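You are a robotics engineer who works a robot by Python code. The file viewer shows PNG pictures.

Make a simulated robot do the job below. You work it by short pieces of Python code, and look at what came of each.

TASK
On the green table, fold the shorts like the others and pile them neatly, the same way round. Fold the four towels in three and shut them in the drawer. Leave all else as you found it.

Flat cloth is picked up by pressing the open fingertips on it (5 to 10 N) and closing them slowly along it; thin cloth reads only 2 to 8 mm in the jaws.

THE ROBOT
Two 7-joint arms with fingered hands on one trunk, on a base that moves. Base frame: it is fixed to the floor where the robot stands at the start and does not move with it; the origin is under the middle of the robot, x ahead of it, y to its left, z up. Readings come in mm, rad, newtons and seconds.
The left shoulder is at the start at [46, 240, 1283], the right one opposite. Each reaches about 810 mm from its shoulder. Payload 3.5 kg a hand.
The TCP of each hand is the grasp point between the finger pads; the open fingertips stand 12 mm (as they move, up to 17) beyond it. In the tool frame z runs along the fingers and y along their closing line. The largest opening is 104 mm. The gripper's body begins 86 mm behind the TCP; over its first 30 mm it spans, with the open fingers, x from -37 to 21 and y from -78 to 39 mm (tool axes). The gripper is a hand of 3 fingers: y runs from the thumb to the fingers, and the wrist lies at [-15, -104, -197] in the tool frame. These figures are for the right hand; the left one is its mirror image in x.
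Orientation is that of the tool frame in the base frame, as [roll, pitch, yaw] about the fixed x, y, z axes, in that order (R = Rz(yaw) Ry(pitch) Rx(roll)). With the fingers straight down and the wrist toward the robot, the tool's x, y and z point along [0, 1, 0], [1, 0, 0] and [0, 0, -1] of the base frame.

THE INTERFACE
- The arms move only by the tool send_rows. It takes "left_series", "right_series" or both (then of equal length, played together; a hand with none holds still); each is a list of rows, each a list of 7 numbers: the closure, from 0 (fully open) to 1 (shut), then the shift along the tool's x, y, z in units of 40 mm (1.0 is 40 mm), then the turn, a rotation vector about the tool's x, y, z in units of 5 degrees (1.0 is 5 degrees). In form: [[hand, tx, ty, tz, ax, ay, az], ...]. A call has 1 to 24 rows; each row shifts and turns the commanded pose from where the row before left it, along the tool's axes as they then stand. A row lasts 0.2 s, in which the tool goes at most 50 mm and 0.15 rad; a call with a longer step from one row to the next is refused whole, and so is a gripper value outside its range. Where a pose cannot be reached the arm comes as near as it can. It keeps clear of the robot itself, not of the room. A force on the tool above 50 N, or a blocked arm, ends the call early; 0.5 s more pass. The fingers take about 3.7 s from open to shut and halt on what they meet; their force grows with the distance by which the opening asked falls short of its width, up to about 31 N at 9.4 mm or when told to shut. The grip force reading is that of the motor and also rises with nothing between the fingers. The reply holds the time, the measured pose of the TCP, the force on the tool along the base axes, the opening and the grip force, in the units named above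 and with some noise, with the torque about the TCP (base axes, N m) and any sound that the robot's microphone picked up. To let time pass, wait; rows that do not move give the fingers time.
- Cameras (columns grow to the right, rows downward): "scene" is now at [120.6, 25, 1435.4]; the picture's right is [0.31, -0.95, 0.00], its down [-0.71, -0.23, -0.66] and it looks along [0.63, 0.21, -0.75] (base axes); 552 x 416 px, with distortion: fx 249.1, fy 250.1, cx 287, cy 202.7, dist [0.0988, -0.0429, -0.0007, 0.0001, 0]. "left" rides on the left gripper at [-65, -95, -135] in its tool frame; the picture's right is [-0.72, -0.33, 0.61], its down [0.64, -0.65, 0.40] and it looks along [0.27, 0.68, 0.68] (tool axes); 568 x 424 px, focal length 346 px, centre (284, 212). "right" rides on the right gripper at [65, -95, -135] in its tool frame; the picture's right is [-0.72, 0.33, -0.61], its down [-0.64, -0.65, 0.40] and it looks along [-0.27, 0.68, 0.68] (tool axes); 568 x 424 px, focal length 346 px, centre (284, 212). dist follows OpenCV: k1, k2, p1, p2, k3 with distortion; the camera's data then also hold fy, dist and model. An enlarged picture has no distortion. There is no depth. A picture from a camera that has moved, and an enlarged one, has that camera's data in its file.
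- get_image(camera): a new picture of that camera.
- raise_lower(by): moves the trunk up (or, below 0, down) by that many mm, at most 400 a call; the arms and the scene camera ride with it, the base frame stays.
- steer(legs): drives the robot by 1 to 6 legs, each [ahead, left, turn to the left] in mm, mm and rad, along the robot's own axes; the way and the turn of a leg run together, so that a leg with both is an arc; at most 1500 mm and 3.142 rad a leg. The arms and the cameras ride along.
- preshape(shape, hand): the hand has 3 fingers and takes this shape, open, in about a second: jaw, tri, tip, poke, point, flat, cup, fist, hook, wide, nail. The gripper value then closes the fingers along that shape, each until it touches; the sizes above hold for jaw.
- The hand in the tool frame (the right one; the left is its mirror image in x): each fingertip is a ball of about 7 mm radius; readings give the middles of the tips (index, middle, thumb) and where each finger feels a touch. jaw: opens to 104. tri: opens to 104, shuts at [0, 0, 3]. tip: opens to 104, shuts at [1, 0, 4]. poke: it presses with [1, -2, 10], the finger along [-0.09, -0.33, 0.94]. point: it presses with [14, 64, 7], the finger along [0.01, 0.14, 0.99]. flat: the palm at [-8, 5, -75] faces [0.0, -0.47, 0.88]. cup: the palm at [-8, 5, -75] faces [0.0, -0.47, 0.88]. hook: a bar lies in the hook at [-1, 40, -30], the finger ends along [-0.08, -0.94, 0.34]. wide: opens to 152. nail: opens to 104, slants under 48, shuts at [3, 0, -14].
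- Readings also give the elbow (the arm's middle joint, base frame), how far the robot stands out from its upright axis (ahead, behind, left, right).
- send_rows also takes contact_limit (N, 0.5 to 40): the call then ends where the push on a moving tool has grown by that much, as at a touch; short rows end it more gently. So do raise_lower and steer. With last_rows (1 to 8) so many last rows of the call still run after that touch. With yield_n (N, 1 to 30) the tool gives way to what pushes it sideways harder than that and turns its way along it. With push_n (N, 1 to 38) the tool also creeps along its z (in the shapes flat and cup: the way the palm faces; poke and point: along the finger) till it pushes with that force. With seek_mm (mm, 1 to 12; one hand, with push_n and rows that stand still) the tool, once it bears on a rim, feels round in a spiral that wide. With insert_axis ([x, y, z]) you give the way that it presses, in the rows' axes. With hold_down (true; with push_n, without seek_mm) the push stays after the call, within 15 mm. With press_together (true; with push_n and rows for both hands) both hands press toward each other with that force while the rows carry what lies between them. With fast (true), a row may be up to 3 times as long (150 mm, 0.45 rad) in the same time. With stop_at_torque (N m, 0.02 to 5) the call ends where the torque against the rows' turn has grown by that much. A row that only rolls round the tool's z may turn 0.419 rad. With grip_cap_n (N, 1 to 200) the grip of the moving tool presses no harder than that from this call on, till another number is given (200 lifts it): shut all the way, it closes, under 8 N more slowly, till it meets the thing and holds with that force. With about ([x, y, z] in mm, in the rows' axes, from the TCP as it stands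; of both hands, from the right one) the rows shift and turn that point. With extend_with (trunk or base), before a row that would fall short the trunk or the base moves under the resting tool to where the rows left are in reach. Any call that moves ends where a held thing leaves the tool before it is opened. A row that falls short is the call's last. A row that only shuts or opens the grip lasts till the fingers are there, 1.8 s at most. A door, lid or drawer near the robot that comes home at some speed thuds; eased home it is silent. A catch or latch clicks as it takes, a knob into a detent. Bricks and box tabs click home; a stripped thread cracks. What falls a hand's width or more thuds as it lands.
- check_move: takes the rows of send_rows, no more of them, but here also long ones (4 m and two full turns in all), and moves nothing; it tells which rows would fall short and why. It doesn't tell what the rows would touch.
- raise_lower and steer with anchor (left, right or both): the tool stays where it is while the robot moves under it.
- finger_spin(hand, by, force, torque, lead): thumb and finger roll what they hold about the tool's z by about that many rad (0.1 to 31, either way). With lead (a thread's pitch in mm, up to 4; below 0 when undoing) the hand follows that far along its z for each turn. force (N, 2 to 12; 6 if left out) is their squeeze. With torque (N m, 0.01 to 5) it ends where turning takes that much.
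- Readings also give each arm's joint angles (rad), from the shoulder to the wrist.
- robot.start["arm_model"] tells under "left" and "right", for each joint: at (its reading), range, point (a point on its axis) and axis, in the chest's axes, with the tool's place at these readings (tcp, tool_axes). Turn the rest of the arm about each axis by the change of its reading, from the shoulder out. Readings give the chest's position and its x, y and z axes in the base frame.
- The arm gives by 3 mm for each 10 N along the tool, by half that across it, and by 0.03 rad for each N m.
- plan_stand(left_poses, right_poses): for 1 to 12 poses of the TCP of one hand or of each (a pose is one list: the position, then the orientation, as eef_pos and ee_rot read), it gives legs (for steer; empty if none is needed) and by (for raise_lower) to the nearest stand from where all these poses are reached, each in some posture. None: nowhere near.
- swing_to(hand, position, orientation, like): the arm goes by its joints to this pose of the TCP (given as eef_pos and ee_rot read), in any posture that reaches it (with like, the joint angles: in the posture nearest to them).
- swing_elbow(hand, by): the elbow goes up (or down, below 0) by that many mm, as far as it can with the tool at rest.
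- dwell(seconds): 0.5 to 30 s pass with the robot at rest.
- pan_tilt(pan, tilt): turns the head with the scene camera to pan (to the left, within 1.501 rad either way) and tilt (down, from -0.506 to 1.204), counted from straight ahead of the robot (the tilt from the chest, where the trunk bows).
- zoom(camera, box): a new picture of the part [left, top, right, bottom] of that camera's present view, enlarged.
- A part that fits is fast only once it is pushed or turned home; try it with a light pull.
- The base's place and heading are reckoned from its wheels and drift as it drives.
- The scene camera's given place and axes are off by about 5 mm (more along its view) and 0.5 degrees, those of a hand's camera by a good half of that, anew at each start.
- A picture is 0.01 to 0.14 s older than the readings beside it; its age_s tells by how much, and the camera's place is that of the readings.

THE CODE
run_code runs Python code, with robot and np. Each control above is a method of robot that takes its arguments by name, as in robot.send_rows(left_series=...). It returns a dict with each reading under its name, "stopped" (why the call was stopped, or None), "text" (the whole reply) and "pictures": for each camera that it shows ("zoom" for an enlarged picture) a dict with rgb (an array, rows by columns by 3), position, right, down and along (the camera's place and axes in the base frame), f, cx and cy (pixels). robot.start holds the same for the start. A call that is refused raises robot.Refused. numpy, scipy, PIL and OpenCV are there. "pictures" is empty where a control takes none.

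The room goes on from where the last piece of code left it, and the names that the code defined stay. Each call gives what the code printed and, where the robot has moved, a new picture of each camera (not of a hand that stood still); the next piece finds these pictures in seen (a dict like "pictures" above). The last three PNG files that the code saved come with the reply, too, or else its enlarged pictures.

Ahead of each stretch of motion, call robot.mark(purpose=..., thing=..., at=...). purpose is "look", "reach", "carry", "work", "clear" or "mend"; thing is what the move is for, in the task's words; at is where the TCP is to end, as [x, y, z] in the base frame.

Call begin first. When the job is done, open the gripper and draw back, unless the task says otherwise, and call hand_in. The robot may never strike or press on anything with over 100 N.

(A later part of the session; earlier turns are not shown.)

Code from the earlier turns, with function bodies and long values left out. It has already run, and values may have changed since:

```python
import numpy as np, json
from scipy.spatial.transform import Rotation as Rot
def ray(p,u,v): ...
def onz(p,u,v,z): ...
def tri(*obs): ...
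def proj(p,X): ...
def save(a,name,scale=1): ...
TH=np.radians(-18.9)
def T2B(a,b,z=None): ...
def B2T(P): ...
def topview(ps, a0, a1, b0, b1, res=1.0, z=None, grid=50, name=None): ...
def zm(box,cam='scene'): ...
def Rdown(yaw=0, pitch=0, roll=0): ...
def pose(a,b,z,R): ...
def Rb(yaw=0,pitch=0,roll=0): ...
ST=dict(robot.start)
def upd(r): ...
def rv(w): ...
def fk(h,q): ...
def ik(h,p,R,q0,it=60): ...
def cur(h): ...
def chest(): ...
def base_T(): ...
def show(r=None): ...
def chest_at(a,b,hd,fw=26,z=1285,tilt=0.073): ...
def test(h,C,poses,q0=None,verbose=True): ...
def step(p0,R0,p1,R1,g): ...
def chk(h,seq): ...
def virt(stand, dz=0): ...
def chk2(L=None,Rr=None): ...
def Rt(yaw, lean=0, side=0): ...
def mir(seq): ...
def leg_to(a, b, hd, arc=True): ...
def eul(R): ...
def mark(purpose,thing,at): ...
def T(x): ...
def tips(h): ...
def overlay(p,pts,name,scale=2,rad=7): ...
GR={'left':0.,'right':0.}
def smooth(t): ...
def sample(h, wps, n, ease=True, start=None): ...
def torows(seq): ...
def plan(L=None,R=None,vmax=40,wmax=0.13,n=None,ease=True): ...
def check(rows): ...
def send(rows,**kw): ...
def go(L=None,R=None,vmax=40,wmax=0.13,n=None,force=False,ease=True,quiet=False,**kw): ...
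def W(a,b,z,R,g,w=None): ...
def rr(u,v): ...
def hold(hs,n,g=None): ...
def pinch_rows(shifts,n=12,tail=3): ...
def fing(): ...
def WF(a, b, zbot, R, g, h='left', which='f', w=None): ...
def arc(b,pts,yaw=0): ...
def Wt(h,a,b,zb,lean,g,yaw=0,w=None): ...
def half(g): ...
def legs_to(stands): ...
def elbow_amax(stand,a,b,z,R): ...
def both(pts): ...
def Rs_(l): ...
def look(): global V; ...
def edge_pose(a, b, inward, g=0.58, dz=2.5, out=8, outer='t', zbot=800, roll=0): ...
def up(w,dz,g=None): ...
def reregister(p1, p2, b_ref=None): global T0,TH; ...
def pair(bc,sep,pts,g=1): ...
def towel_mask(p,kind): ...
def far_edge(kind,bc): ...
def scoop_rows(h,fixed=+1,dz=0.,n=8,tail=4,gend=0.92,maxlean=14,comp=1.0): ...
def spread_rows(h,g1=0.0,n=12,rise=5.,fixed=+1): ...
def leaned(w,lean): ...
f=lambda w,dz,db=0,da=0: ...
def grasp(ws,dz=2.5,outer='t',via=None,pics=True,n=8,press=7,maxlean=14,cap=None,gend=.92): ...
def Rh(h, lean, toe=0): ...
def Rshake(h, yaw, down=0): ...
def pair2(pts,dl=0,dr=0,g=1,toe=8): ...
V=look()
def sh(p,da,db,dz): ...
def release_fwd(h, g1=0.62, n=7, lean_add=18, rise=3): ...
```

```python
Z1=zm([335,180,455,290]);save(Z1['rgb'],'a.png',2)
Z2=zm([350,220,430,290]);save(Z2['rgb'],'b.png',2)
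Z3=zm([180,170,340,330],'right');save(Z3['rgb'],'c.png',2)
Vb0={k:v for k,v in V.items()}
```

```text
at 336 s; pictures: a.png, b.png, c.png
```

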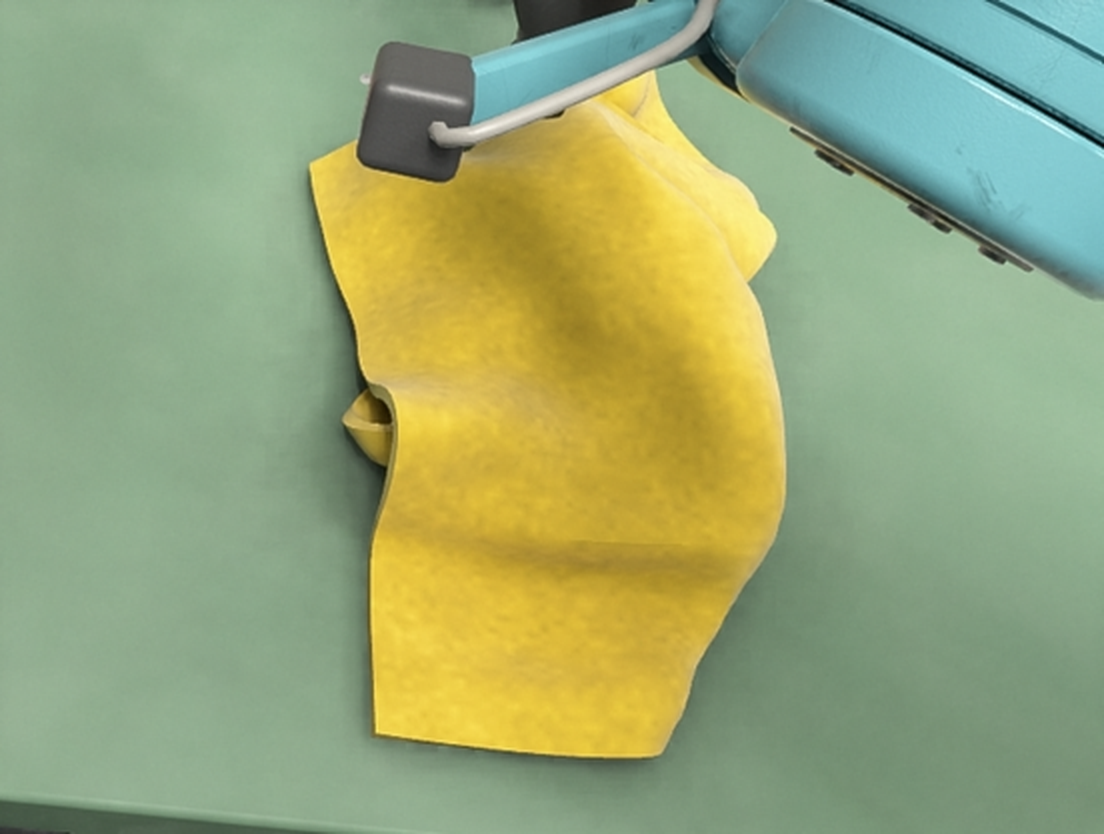

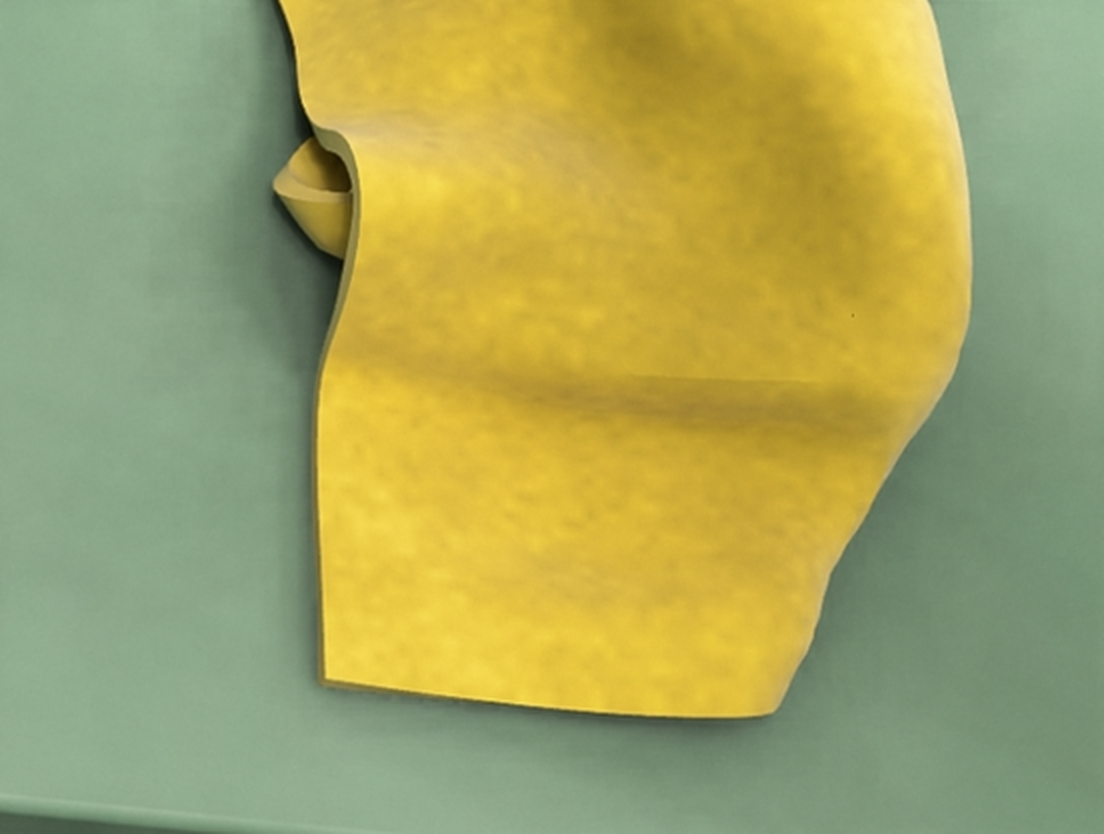

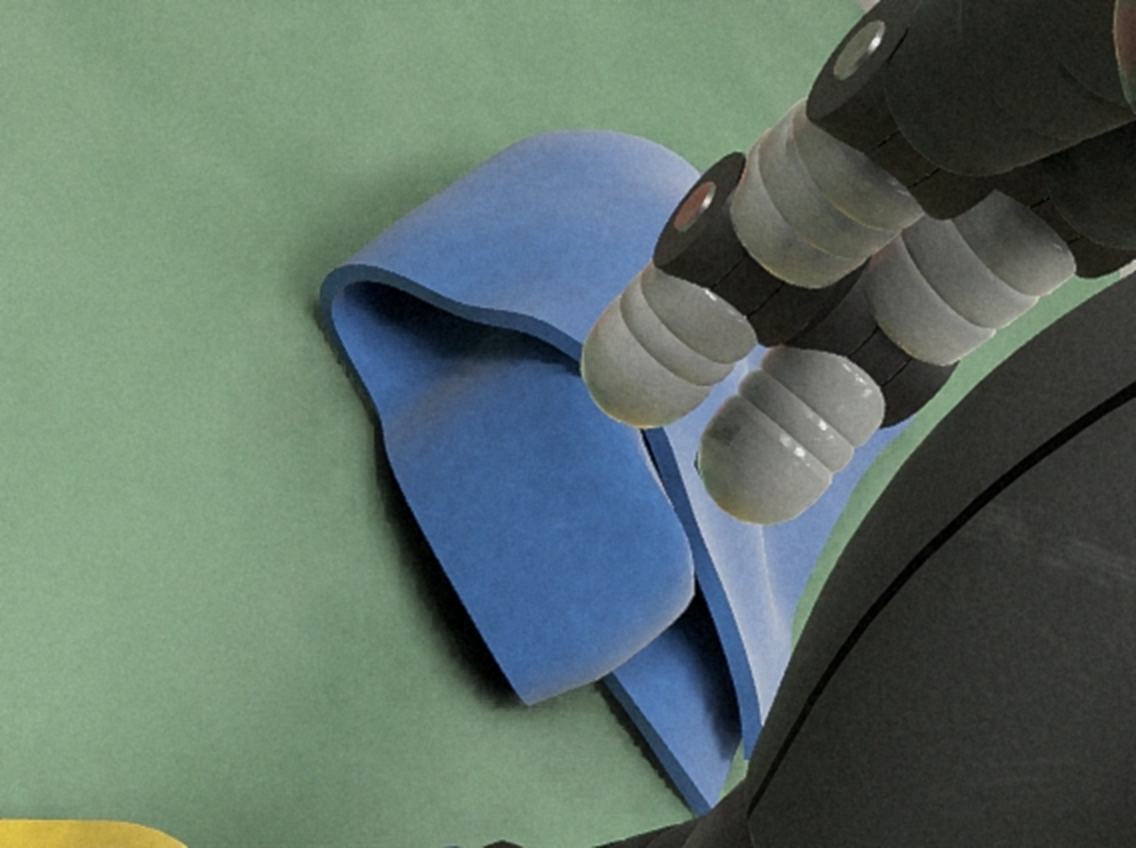

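```python
Z4=zm([110,300,230,390],'right');save(Z4['rgb'],'a.png',1.5)
for z in (804,812,820):
    print(z,B2T(onz(Z1,155,81.5,z)).round(1),B2T(onz(Z2,162.5,340,z)).round(1),B2T(onz(Z2,387,356,z)).round(1),B2T(onz(V['right'],148.5,324.5,z)).round(1))
for inw in (-30,-45,-60,-75,-90):
    w=edge_pose(55,300,inw,dz=2)
    print(inw,B2T(w[0]).round(),chk2(None,[up(w,60)[:2],w[:2]])[:300])
for inw in (-90,-110,-130):
    w=edge_pose(222,305,inw,dz=2)
    print(inw,B2T(w[0]).round(),chk2([up(w,60)[:2],w[:2]],None)[:300])
```

```text
804 [247.8 306.4 804. ] [ 40.7 299.4 804. ] [ 44.  217.5 804. ] [241.9 302.5 804. ]
812 [241.7 308.6 812. ] [ 37.6 301.8 812. ] [ 40.8 221.1 812. ] [236.7 304.2 812. ]
820 [235.6 310.9 820. ] [ 34.5 304.1 820. ] [ 37.7 224.6 820. ] [231.4 305.9 820. ]
-30 [ 74. 289. 813.] every row is in reach
-45 [ 70. 285. 813.] every row is in reach
-60 [ 66. 281. 813.] every row is in reach
-75 [ 61. 279. 813.] every row is in reach
-90 [ 55. 278. 813.] right hand would fall short: row 1, 2 (row 1: joint 6, 7 at its end (1 is at the shoulder); short by 27.0 mm and 0.244 rad; the last pose is in reach with the trunk moved by -50.0 mm; with extend_with the robot looks for a place from which the rows are in reach)
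-90 [222. 283. 813.] left hand would fall short: row 1, 2 (row 1: joint 2 at its end (1 is at the shoulder); short by 8.0 mm and 0.035 rad; the last pose is in reach with the trunk moved by -150.0 mm; with extend_with the robot looks for a place from which the rows are in reach)
-110 [215. 285. 813.] left hand would fall short: row 1, 2 (row 1: joint 2 at its end (1 is at the shoulder); short by 31.0 mm and 0.175 rad; the last pose is in reach with the trunk moved by -250.0 mm; with extend_with the robot looks for a place from which the rows are in reach)
-130 [208. 288. 813.] left hand would fall short: row 1, 2 (row 1: the arm is stretched; short by 52.0 mm and 0.314 rad; the last pose is in reach with the trunk moved by -200.0 mm; with extend_with the robot looks for a place from which the rows are in reach)
at 336 s; pictures: scene, a.png
```

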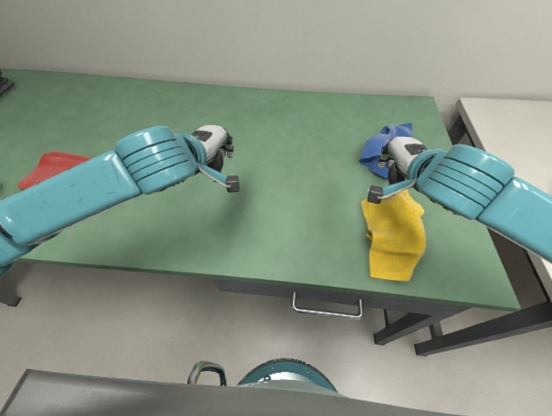

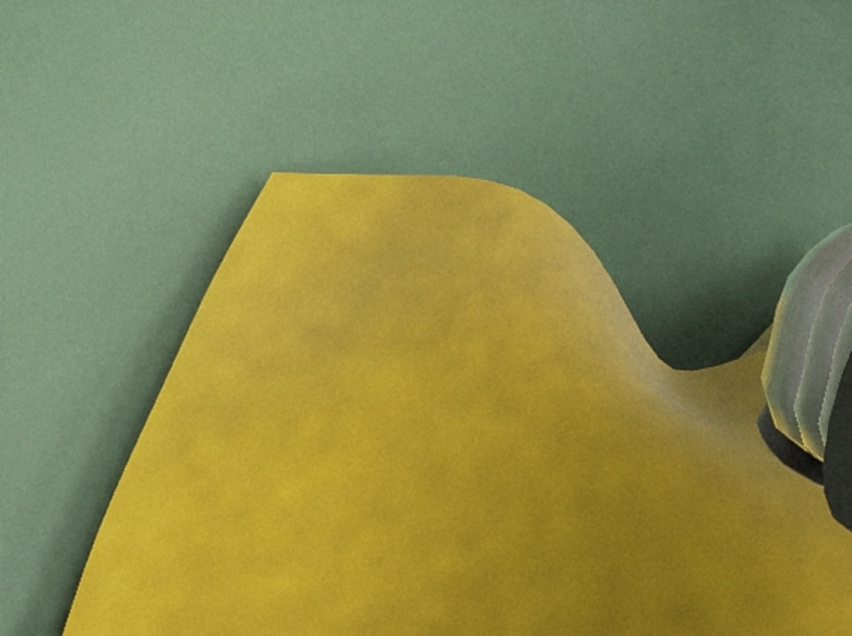

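```python
for inw in (-70,-75,-80):
    w=edge_pose(216,300,inw,g=.62,dz=2)
    print(inw,B2T(w[0]).round(),chk2([up(w,65)[:2],w[:2]],None)[:300])
ws={'left':edge_pose(216,300,-75,g=.62,dz=2),'right':edge_pose(58,297,-70,g=.62,dz=2)}
L=[W(240,470,950,Rt(-40,8),.6),up(ws['left'],70)];Rr=[W(110,285,940,Rt(-30,5),.6),up(ws['right'],70)]
print(check(plan(L,Rr,38)))
```

```text
-70 [223. 282. 813.] every row is in reach
-75 [221. 281. 813.] left hand would fall short: row 2 (row 2: joint 2 at its end (1 is at the shoulder); short by 9.0 mm and 0.0 rad; the last pose is in reach with the trunk moved by -100.0 mm; with extend_with the robot looks for a place from which the rows are in reach)
-80 [219. 281. 813.] left hand would fall short: row 2 (row 2: joint 2 at its end (1 is at the shoulder); short by 23.0 mm and 0.0 rad; the last pose is in reach with the trunk moved by -100.0 mm; with extend_with the robot looks for a place from which the rows are in reach)
every row is in reach
at 336 s; pictures: scene
```

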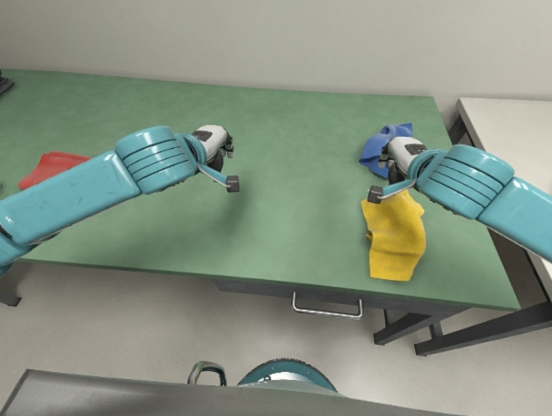

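```python
def vp(stand,w,dz=0,d=(0,0)):
    f=virt(stand);A=B2T(w[0]);return f(A[0]+d[0],A[1]+d[1],A[2]+dz,w[1])
for stand in [(-314,380,0),(-314,450,-15),(-300,480,-22),(-310,420,-10)]:
    wl=edge_pose(216,300,-84,g=.62,dz=2);wr=edge_pose(58,297,-80,g=.62,dz=2)
    print(stand,chk2([vp(stand,wl,70),vp(stand,wl),vp(stand,wl,-5,(0,-35))],[vp(stand,wr,70),vp(stand,wr),vp(stand,wr,-5,(0,-35))])[:500])
```

```text
(-314, 380, 0) right hand would fall short: row 1, 2 (row 1: joint 6, 7 at its end (1 is at the shoulder); short by 17.0 mm and 0.14 rad; another posture of the arm reaches the last pose; with extend_with the robot looks for a place from which the rows are in reach)
(-314, 450, -15) every row is in reach
(-300, 480, -22) every row is in reach
(-310, 420, -10) every row is in reach
at 336 s; pictures: scene
```

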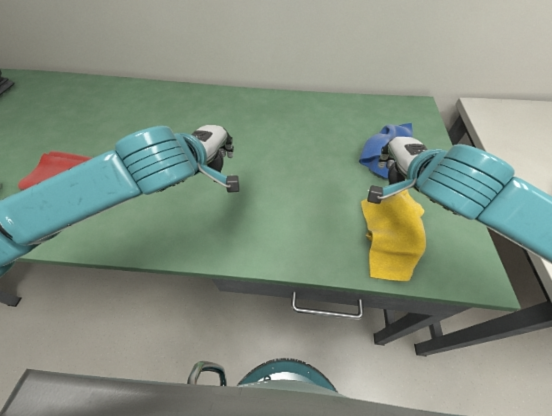

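```python
mark('reach','yellow towel',T2B(218,281,883))
show(robot.steer(legs=[leg_to(-312,452,-18)]))
ws={'left':edge_pose(216,300,-84,g=.62,dz=2),'right':edge_pose(58,297,-78,g=.62,dz=2)}
L=[up(ws['left'],70)];Rr=[up(ws['right'],70)]
print(B2T(cur('left')[0]),B2T(cur('right')[0]))
L=[W(235,340,930,Rt(-60,3),.6)]+L;Rr=[W(85,240,930,Rt(-55,3),.6)]+Rr
go(L,Rr,vmax=38)
look();topview([V['left']],0,350,100,400,res=.4,z=805,name='a.png');topview([V['right']],0,350,100,400,res=.4,z=805,name='b.png');topview([V['scene']],0,350,100,400,res=.4,z=805,name='c.png')
```

```text
stopped: None []
left [228.7 462.2 959.8] F [-0.3, 0.4, 0.4] w 46.7 g 0.1 elb [  45.  792. 1051.] q [ 0.87  0.76 -0.95  2.21  0.27 -1.47  1.09]
right [121.6 139.4 960.1] F [0.3, 0.2, -0.7] w 47.1 g 0.1 elb [-212.  -23. 1050.] q [ 0.89  0.73 -0.98  2.21  0.25 -1.52  1.11]
base [-310.1  452.8  -17.9] chest [-270.  440. 1214.] [ 0.098 -0.071  0.993] t 337.9
[228.69202611 462.18623945 959.8       ] [121.59020501 139.38585235 960.1       ]
stopped: None []
left [217.2 279.6 883.7] F [-0.1, -0.1, 0.7] w 39.9 g 0.1 elb [  90.  640. 1069.] q [ 1.15  0.29 -1.13  1.28  1.22 -1.   -0.36]
right [ 61.5 277.7 884.1] F [-0.1, -0.5, -0.3] w 39.1 g 0.1 elb [ -44.  121. 1140.] q [ 1.47  0.07 -1.8   1.75  1.06 -2.01  2.75]
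base [-310.2  452.7  -18. ] chest [-270.  440. 1214.] [ 0.098 -0.071  0.993] t 340.9
at 341 s; pictures: scene, right, left, a.png, b.png, c.png
```

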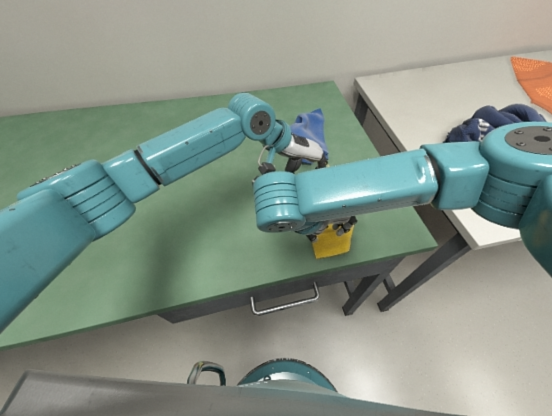

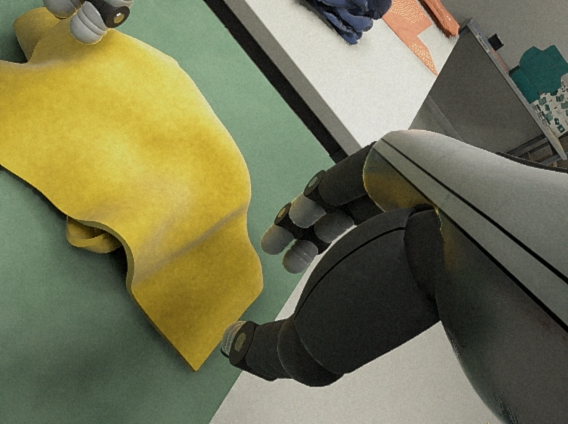

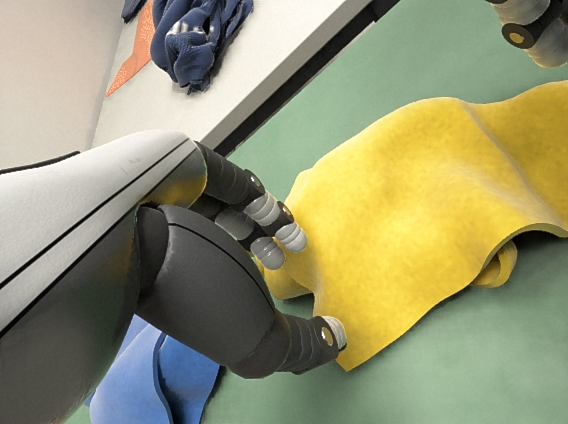

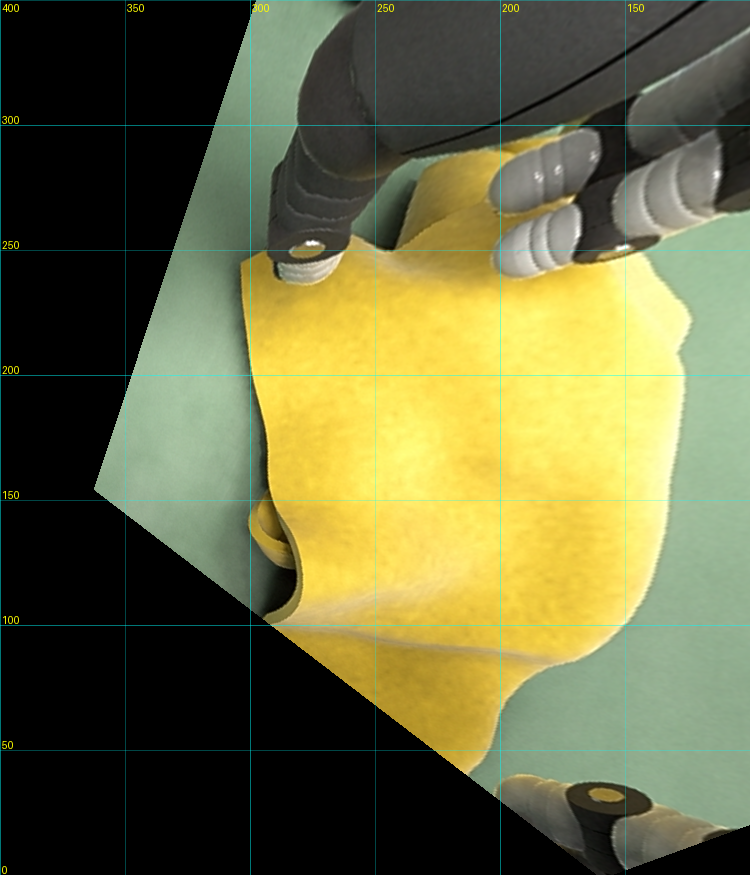

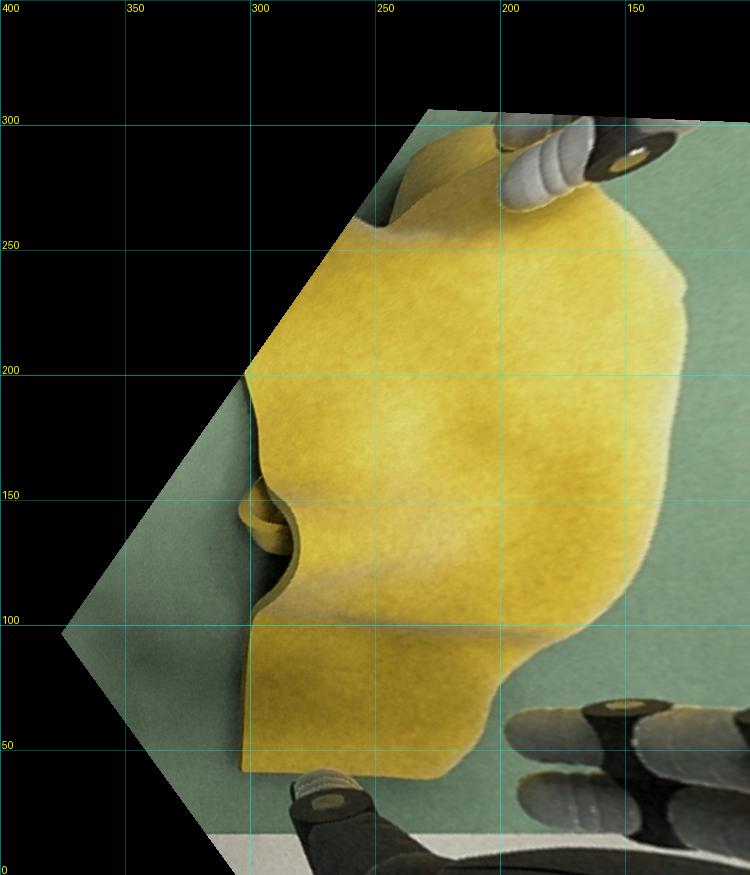

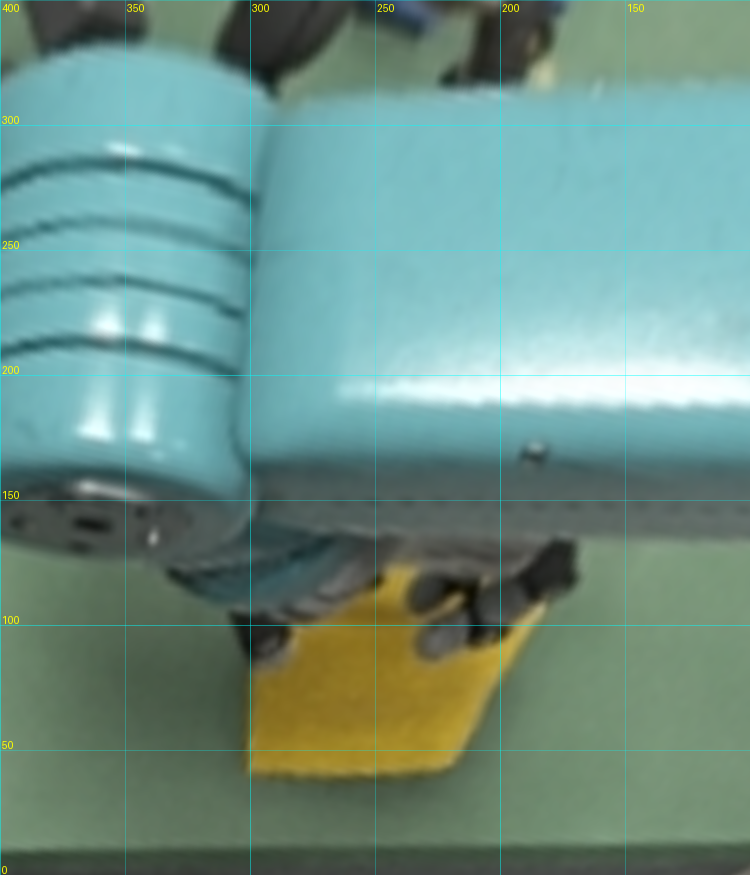

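```python
def grasp2(ws,dz,cap=16,press=7,n=8,approach=True):
    if approach: go(*[[up(ws[h],30),up(ws[h],9)] if h in ws else None for h in('left','right')],vmax=28,quiet=True)
    send(hold(ws.keys(),5),push_n=press);print([l for l in ST['text'].split('\n') if 'touch' in l],[B2T(cur(h)[0]).round(1) for h in ws],[B2T(ws[h][0]).round(1) for h in ws])
def scoop(hs,dz,cap=16,press=7,n=8):
    rows={h:scoop_rows(h,+1,dz[h] if isinstance(dz,dict) else dz,n=n) for h in hs}
    show(send(rows,push_n=press,grip_cap_n=cap));fing()
    if 'left' in hs: save(zm([200,170,440,350],'left')['rgb'],'b.png')
    if 'right' in hs: save(zm([130,170,370,350],'right')['rgb'],'c.png')
ws={'left':edge_pose(220,302,-86,g=.68,dz=2.5),'right':edge_pose(63,302,-82,g=.64,dz=2)}
mark('reach','yellow towel',ws['left'][0])
grasp2(ws,2)
look();save(zm([200,170,440,400],'left')['rgb'],'b.png');save(zm([130,170,370,400],'right')['rgb'],'c.png')
```

```text
['right_touch: [-, -, [4.0, -31.1, 11.4]]'] [array([221.4, 286.1, 815.8]), array([ 66.1, 283.6, 813.7])] [array([221.1, 285.6, 813.7]), array([ 65.6, 283.6, 813.5])]
at 343 s; pictures: scene, right, left, b.png, c.png
```

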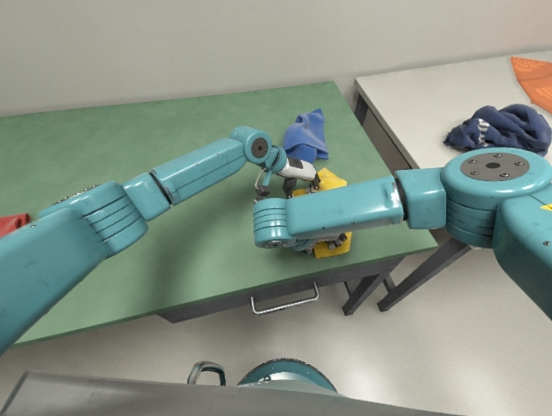

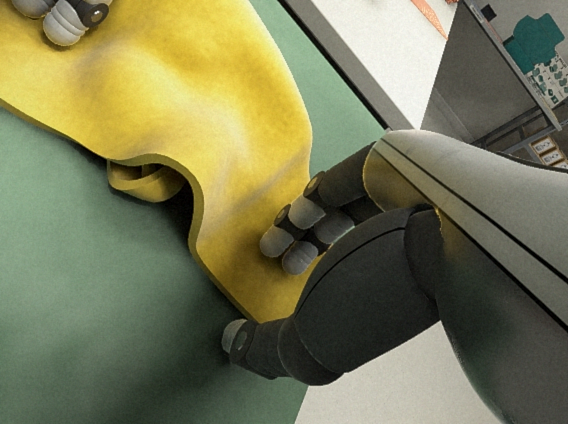

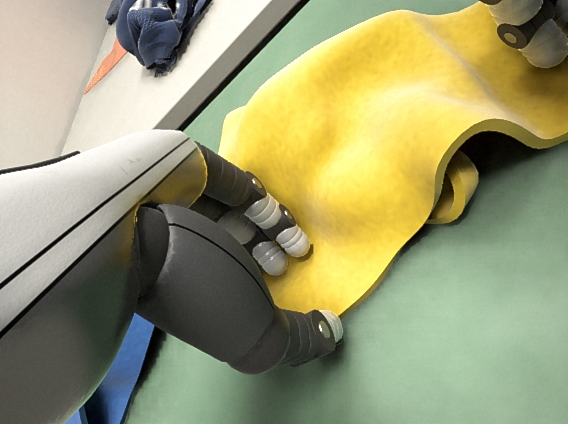

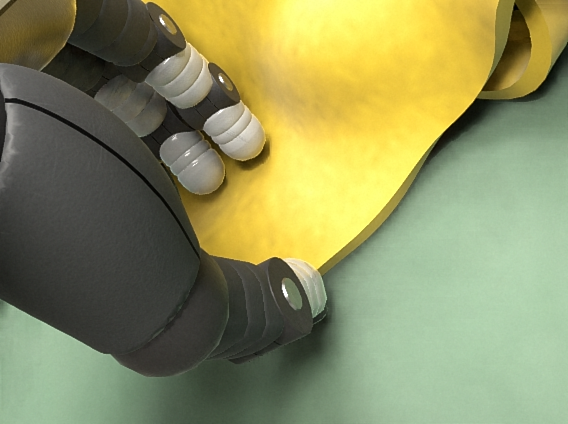

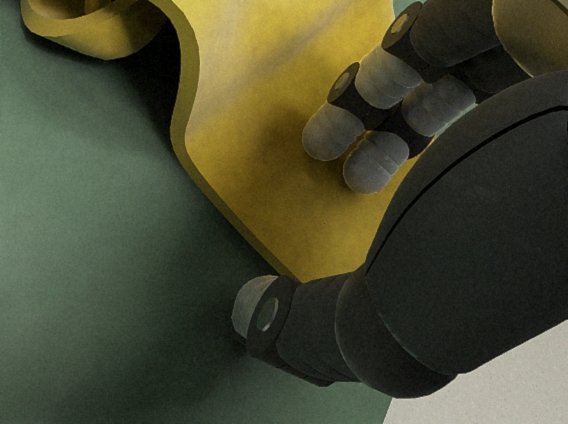

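```python
def scoop(hs,dz,cap=16,press=7,n=8,pre=0):
    rows={h:[[GR[h],0,0,0,0,0,0]]*pre+scoop_rows(h,+1,dz[h] if isinstance(dz,dict) else dz,n=n) for h in hs}
    show(send(rows,push_n=press,grip_cap_n=cap));fing()
    if 'left' in hs: save(zm([200,170,440,350],'left')['rgb'],'b.png')
    if 'right' in hs: save(zm([130,170,370,350],'right')['rgb'],'c.png')
mark('work','yellow towel',cur('left')[0])
scoop(['left','right'],{'left':2.5,'right':2},pre=3)
```

```text
stopped: None []
left [222.1 273.5 812.5] F [0.1, 1.3, 6.3] w 10.6 g 16.1 elb [  69.  624. 1039.] q [ 1.03  0.21 -1.1   1.05  1.31 -0.85 -0.65]
right [ 68.1 270.3 812. ] F [0.8, 0.9, 7.5] w 11.0 g 16.1 elb [ -47.  142. 1110.] q [ 1.38  0.   -1.95  1.54  1.   -1.88  2.78]
base [-310.1  452.8  -18. ] chest [-271.  441. 1214.] [ 0.098 -0.07   0.993] t 346.9
left_fingertips: [[-4.6, 9.0, 3.0], [11.1, 10.0, 1.1], [-0.5, -7.9, 1.0]]
right_fingertips: [[5.8, 8.6, 1.6], [-11.1, 11.1, 1.5], [1.8, -6.8, 0.0]]
at 347 s; pictures: scene, right, left, b.png, c.png
```

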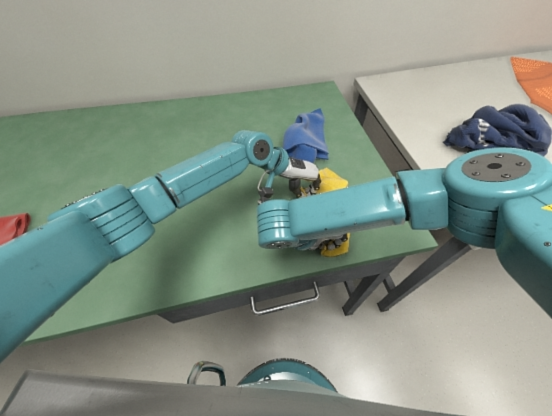

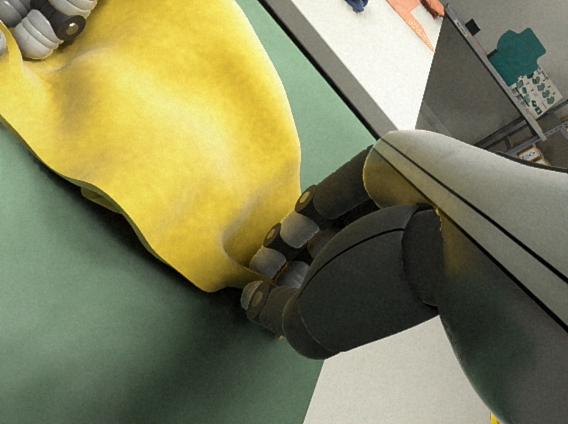

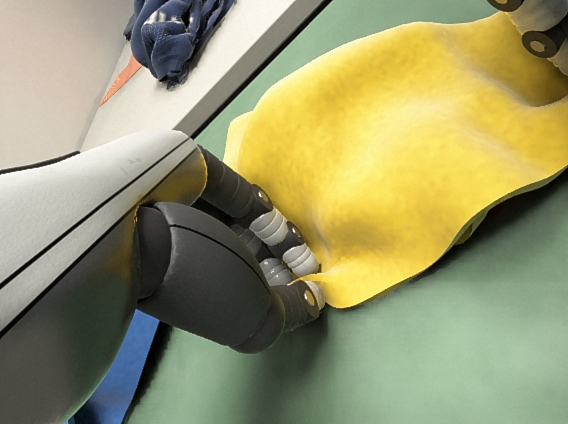

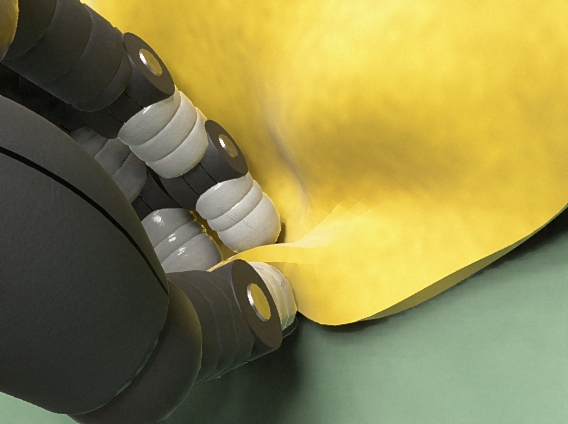

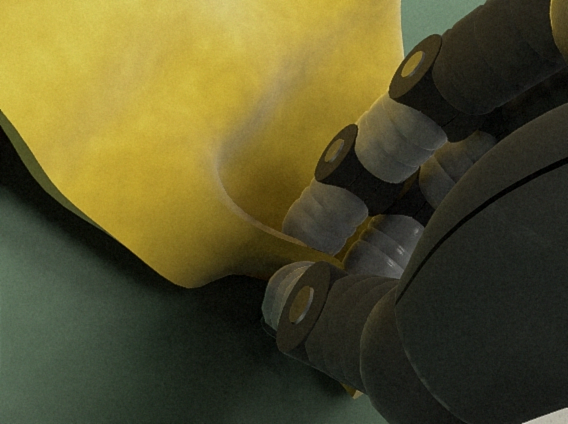

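```python
def Rg(yaw,lean): return Rot.from_euler('z',TH+np.radians(yaw)).as_matrix()@Rot.from_euler('y',-np.radians(lean)).as_matrix()@Rb(0)
def pairg(pts,g=1):
    L=[];R=[]
    for a,b,phi,z,s,lean,toe in pts:
        u=np.array([np.cos(np.radians(phi)),np.sin(np.radians(phi))])*s/2
        Rm=Rot.from_euler('z',TH+np.radians(phi-90)).as_matrix()@Rot.from_euler('y',-np.radians(lean)).as_matrix()
        L.append(W(a+u[0],b+u[1],z,Rm@Rb(-toe),g));R.append(W(a-u[0],b-u[1],z,Rm@Rb(toe),g))
    return L,R
L,Rr=pairg([(150,283,8,875,172,-2,2),(172,300,35,1000,192,10,5),(198,295,60,1130,198,32,8),(210,284,72,1230,198,50,8)])
rows=plan(L,Rr,36);print(len(rows['left']),check(rows))
mark('carry','yellow towel',L[-1][0])
go(L,Rr,vmax=36);fing()
look();save(V['scene']['rgb'],'a.png',2)
```

```text
17 every row is in reach
stopped: None []
left [ 239.   376.5 1227.8] F [-2.3, -4.3, 0.4] w 6.8 g 15.6 elb [ 112.  697. 1124.] q [ 1.31  0.49 -0.91  2.27  0.06 -1.61  0.9 ]
right [ 179.3  191.2 1227.5] F [4.5, 6.1, -2.9] w 8.4 g 16.1 elb [-1.660e+02 -1.000e+00  1.364e+03] q [ 2.36  0.59 -2.02  2.26  0.4  -1.38  1.81]
base [-310.1  452.8  -18. ] chest [-270.  440. 1213.] [ 0.098 -0.071  0.993] t 350.8
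left_fingertips: [[-6.5, 8.8, 2.3], [11.3, 9.4, 3.6], [0.5, -7.5, 1.5]]
right_fingertips: [[6.5, 9.8, 4.0], [-11.0, 7.4, 2.7], [4.0, -4.7, 0.7]]
at 351 s; pictures: scene, right, left, a.png
```

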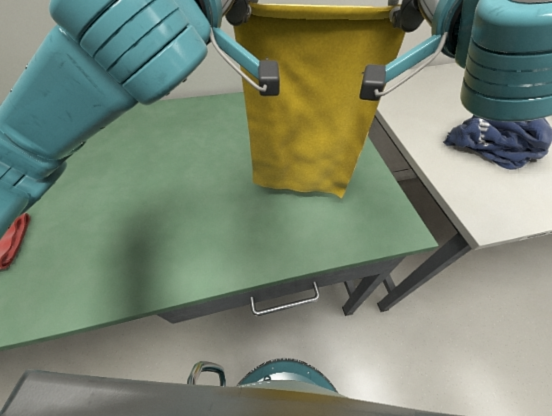

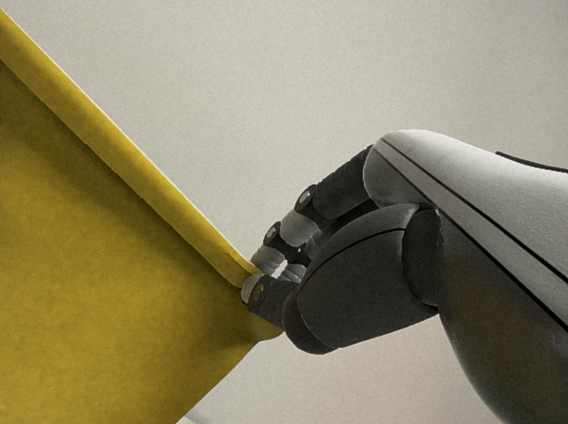

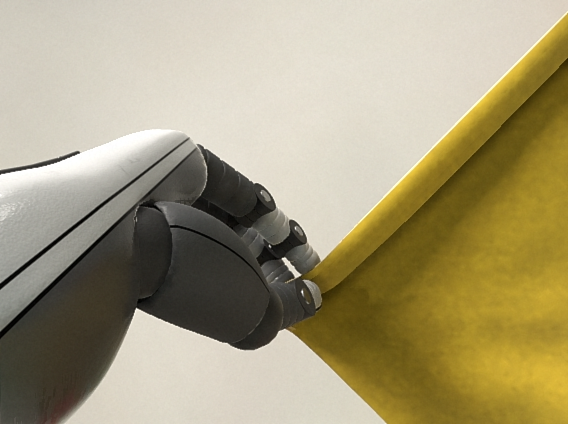

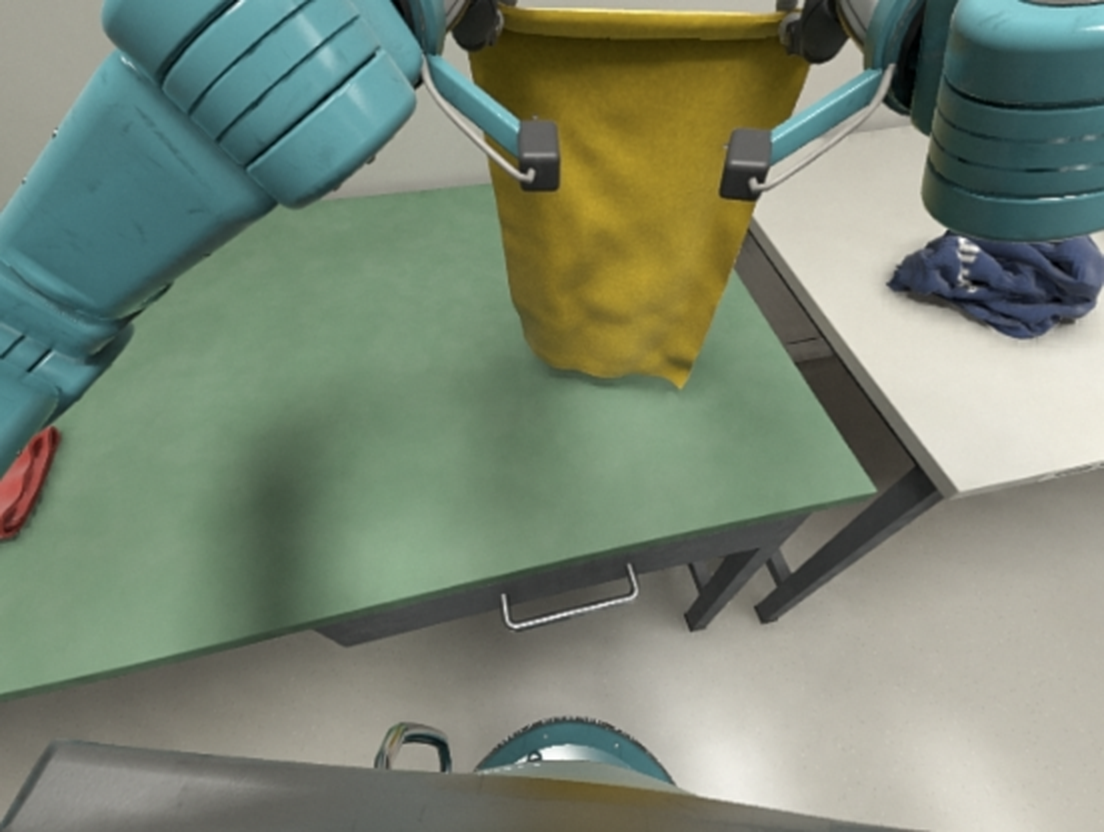

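```python
pl,Rl=cur('left');pr,Rr_=cur('right');u=(pl-pr)/np.linalg.norm(pl-pr)
mark('carry','yellow towel',T2B(-40,850,1228))
go([(pl-4.5*u,Rl,1)],[(pr+4.5*u,Rr_,1)],n=2)
show(robot.steer(legs=[leg_to(-600,770,0)]));fing()
look();save(V['scene']['rgb'],'a.png',2)
```

```text
stopped: None []
left [ 238.5  373.9 1226.9] F [0.1, -0.2, 0.3] w 6.8 g 16.0 elb [ 112.  693. 1124.] q [ 1.31  0.48 -0.92  2.26  0.06 -1.62  0.89]
right [ 181.9  193.  1226.9] F [2.0, 2.1, -2.2] w 8.4 g 16.2 elb [-1.620e+02  1.000e+00  1.364e+03] q [ 2.35  0.58 -2.02  2.26  0.4  -1.39  1.82]
base [-310.1  452.8  -18. ] chest [-270.  440. 1213.] [ 0.098 -0.071  0.993] t 352.9
stopped: None []
left [ -47.4  863.4 1226.7] F [0.2, -1.4, 0.5] w 6.8 g 15.9 elb [-265. 1129. 1124.] q [ 1.31  0.48 -0.92  2.26  0.06 -1.62  0.89]
right [ -46.8  674.1 1226.8] F [2.1, 2.9, -1.8] w 8.4 g 15.4 elb [-315.  387. 1364.] q [ 2.35  0.58 -2.02  2.26  0.4  -1.39  1.82]
base [-5.988e+02  7.679e+02 -3.000e-01] chest [-552.  772. 1213.] [ 0.115 -0.037  0.993] t 356.0
left_fingertips: [[-4.9, 9.5, 3.2], [11.1, 9.7, 2.3], [2.8, -6.2, 1.1]]
right_fingertips: [[6.5, 9.8, 4.0], [-11.0, 7.4, 2.7], [4.0, -4.7, 0.7]]
at 357 s; pictures: scene, right, left, a.png
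```

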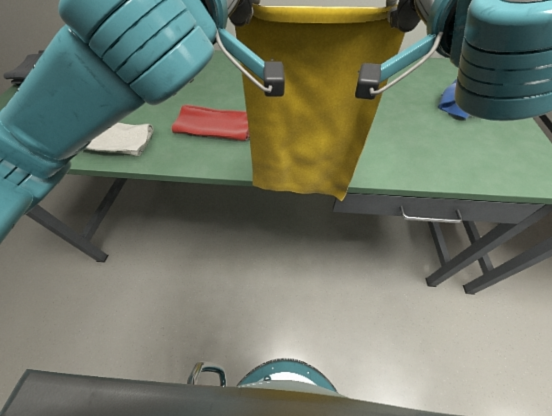

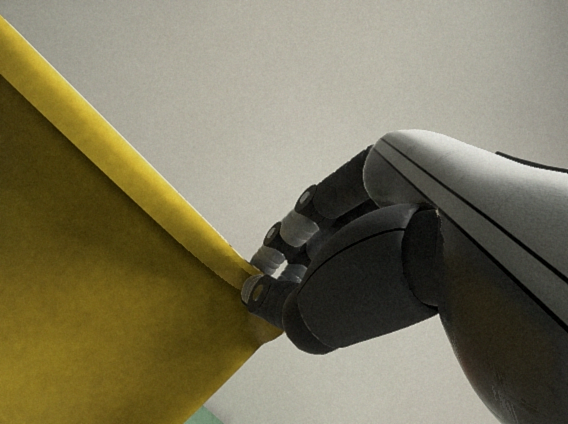

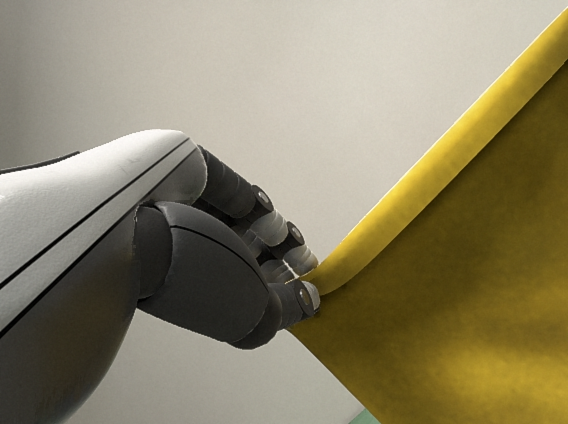

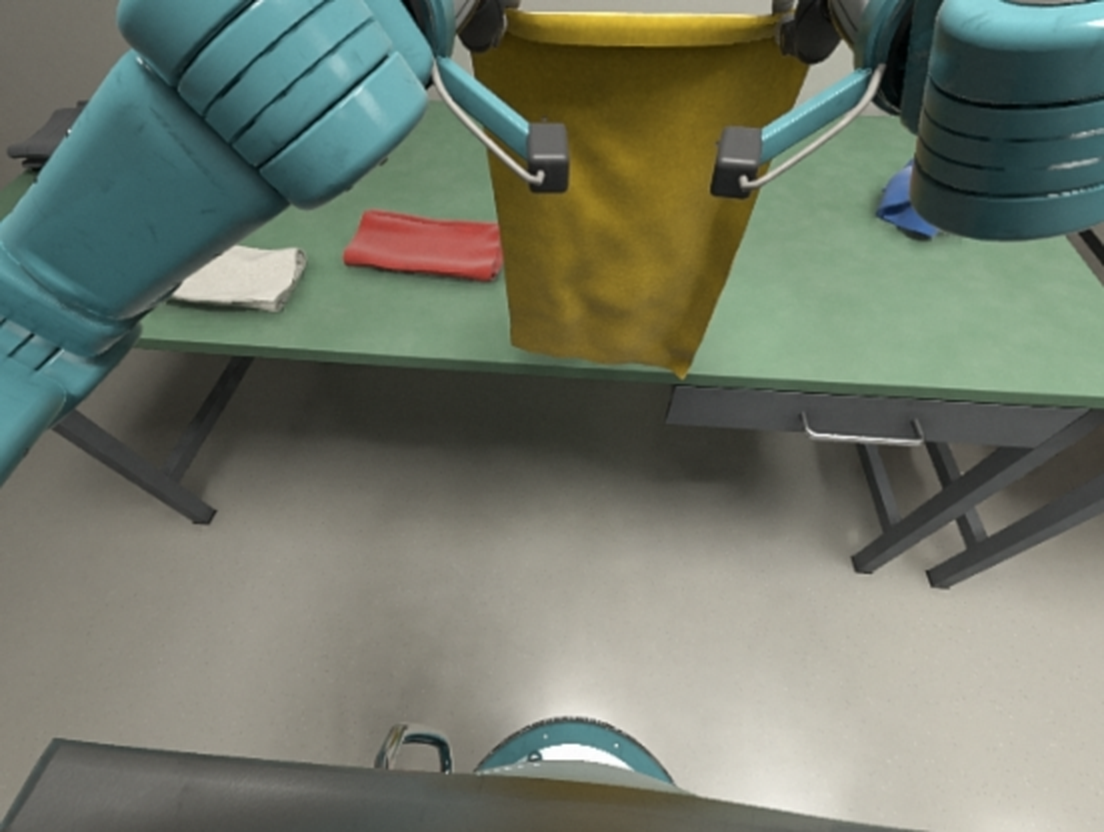

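```python
bc=769;sep=186
L,Rr=pair2([(-60,1100,35),(-60,975,20)])
print(check(plan(L,Rr,38)))
go(L,Rr,vmax=38)
mark('work','yellow towel',T2B(372,bc+93,925))
show(robot.steer(legs=[leg_to(-315,769,0)]));fing()
look();topview([V['scene']],-100,600,400,1200,res=1,z=804,name='a.png')
```

```text
every row is in reach
stopped: None []
left [-60.6 862.2 974.6] F [-0.1, -0.2, 0.6] w 6.8 g 16.0 elb [-319. 1139. 1035.] q [ 0.94  0.52 -1.03  2.09  0.14 -1.49  0.99]
right [-59.8 676.1 974. ] F [0.8, 1.4, -0.6] w 8.4 g 16.2 elb [-262.  408. 1264.] q [ 1.94  0.5  -2.17  2.08  0.43 -1.18  1.9 ]
base [-5.990e+02  7.681e+02 -3.000e-01] chest [-552.  772. 1214.] [ 0.115 -0.038  0.993] t 362.3
stopped: None []
left [223.2 864.1 974.7] F [-0.2, 0.4, -0.1] w 6.8 g 16.6 elb [ -37. 1140. 1035.] q [ 0.94  0.52 -1.03  2.09  0.14 -1.49  0.99]
right [224.4 678.1 974.6] F [0.2, 1.0, -0.8] w 8.4 g 16.5 elb [  22.  409. 1265.] q [ 1.94  0.5  -2.17  2.08  0.43 -1.18  1.9 ]
base [-3.152e+02  7.715e+02 -2.000e-01] chest [-268.  773. 1214.] [ 0.116 -0.038  0.993] t 364.7
left_fingertips: [[-4.9, 9.5, 3.2], [10.0, 9.6, 3.2], [1.6, -7.0, 1.4]]
right_fingertips: [[6.5, 9.8, 4.0], [-10.4, 7.1, 1.2], [4.0, -4.7, 0.7]]
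at 365 s; pictures: scene, right, left, a.png
```

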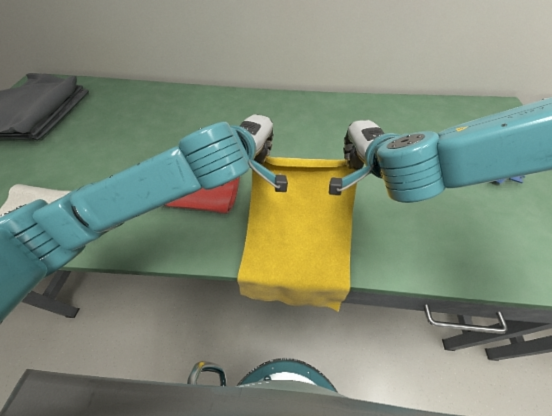

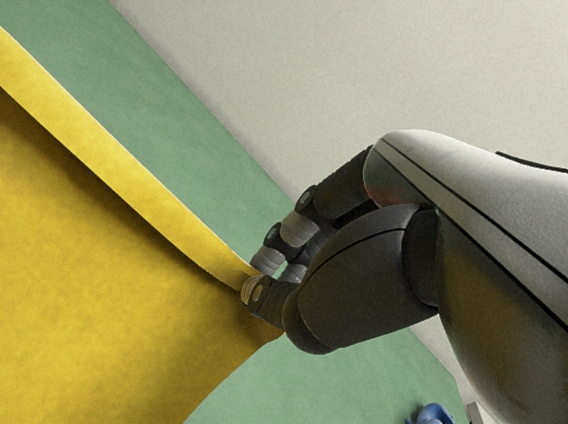

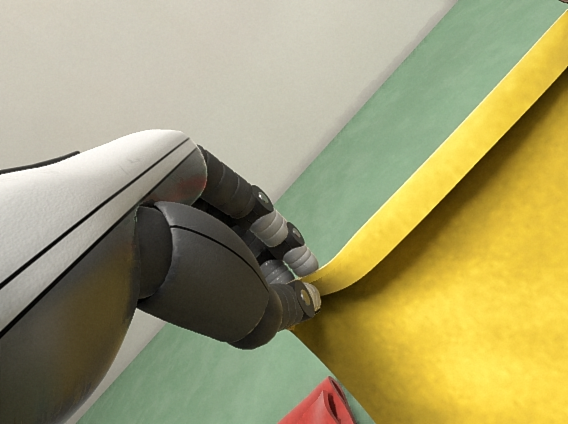

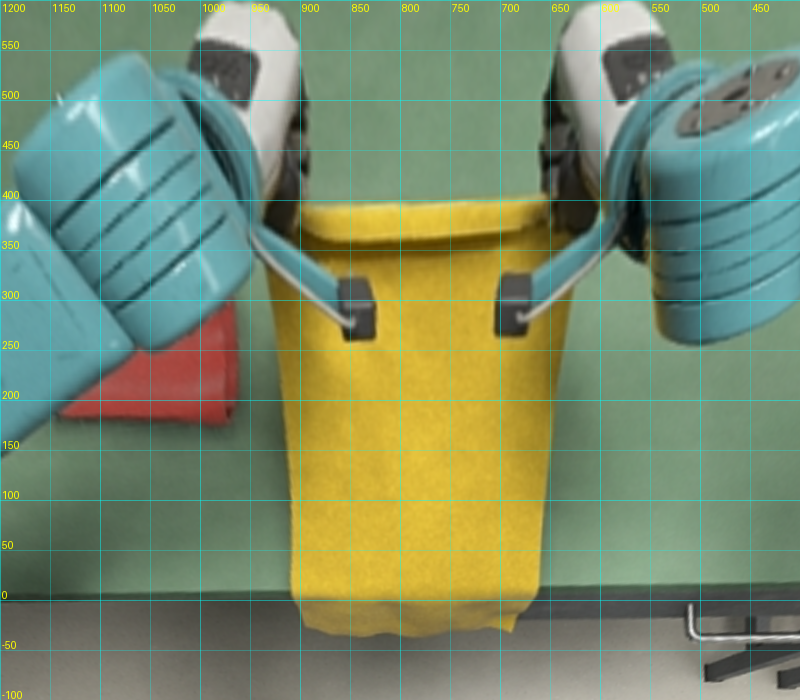

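```python
bc=772
L,Rr=pair2([(300,942,20),(378,922,24)])
go(L,Rr,vmax=26);fing()
look();topview([V['scene']],-100,600,400,1200,res=1,z=804,name='a.png')
```

```text
stopped: None []
left [378.1 865.1 922.4] F [-0.2, 0.0, 0.1] w 6.8 g 16.1 elb [-1.000e+00  1.083e+03  1.048e+03] q [ 1.06  0.32 -1.04  1.34  0.11 -0.93  0.9 ]
right [377.9 679.2 922.5] F [0.1, 1.3, -1.2] w 8.4 g 15.9 elb [  47.  468. 1204.] q [ 1.72  0.29 -2.16  1.33  0.36 -0.75  1.8 ]
base [-3.148e+02  7.715e+02 -2.000e-01] chest [-268.  773. 1213.] [ 0.116 -0.038  0.993] t 368.9
left_fingertips: [[-4.9, 9.5, 3.2], [10.0, 9.6, 3.2], [1.6, -7.0, 1.4]]
right_fingertips: [[6.5, 9.8, 4.0], [-10.4, 7.1, 1.2], [4.0, -4.7, 0.7]]
at 369 s; pictures: scene, right, left, a.png
```

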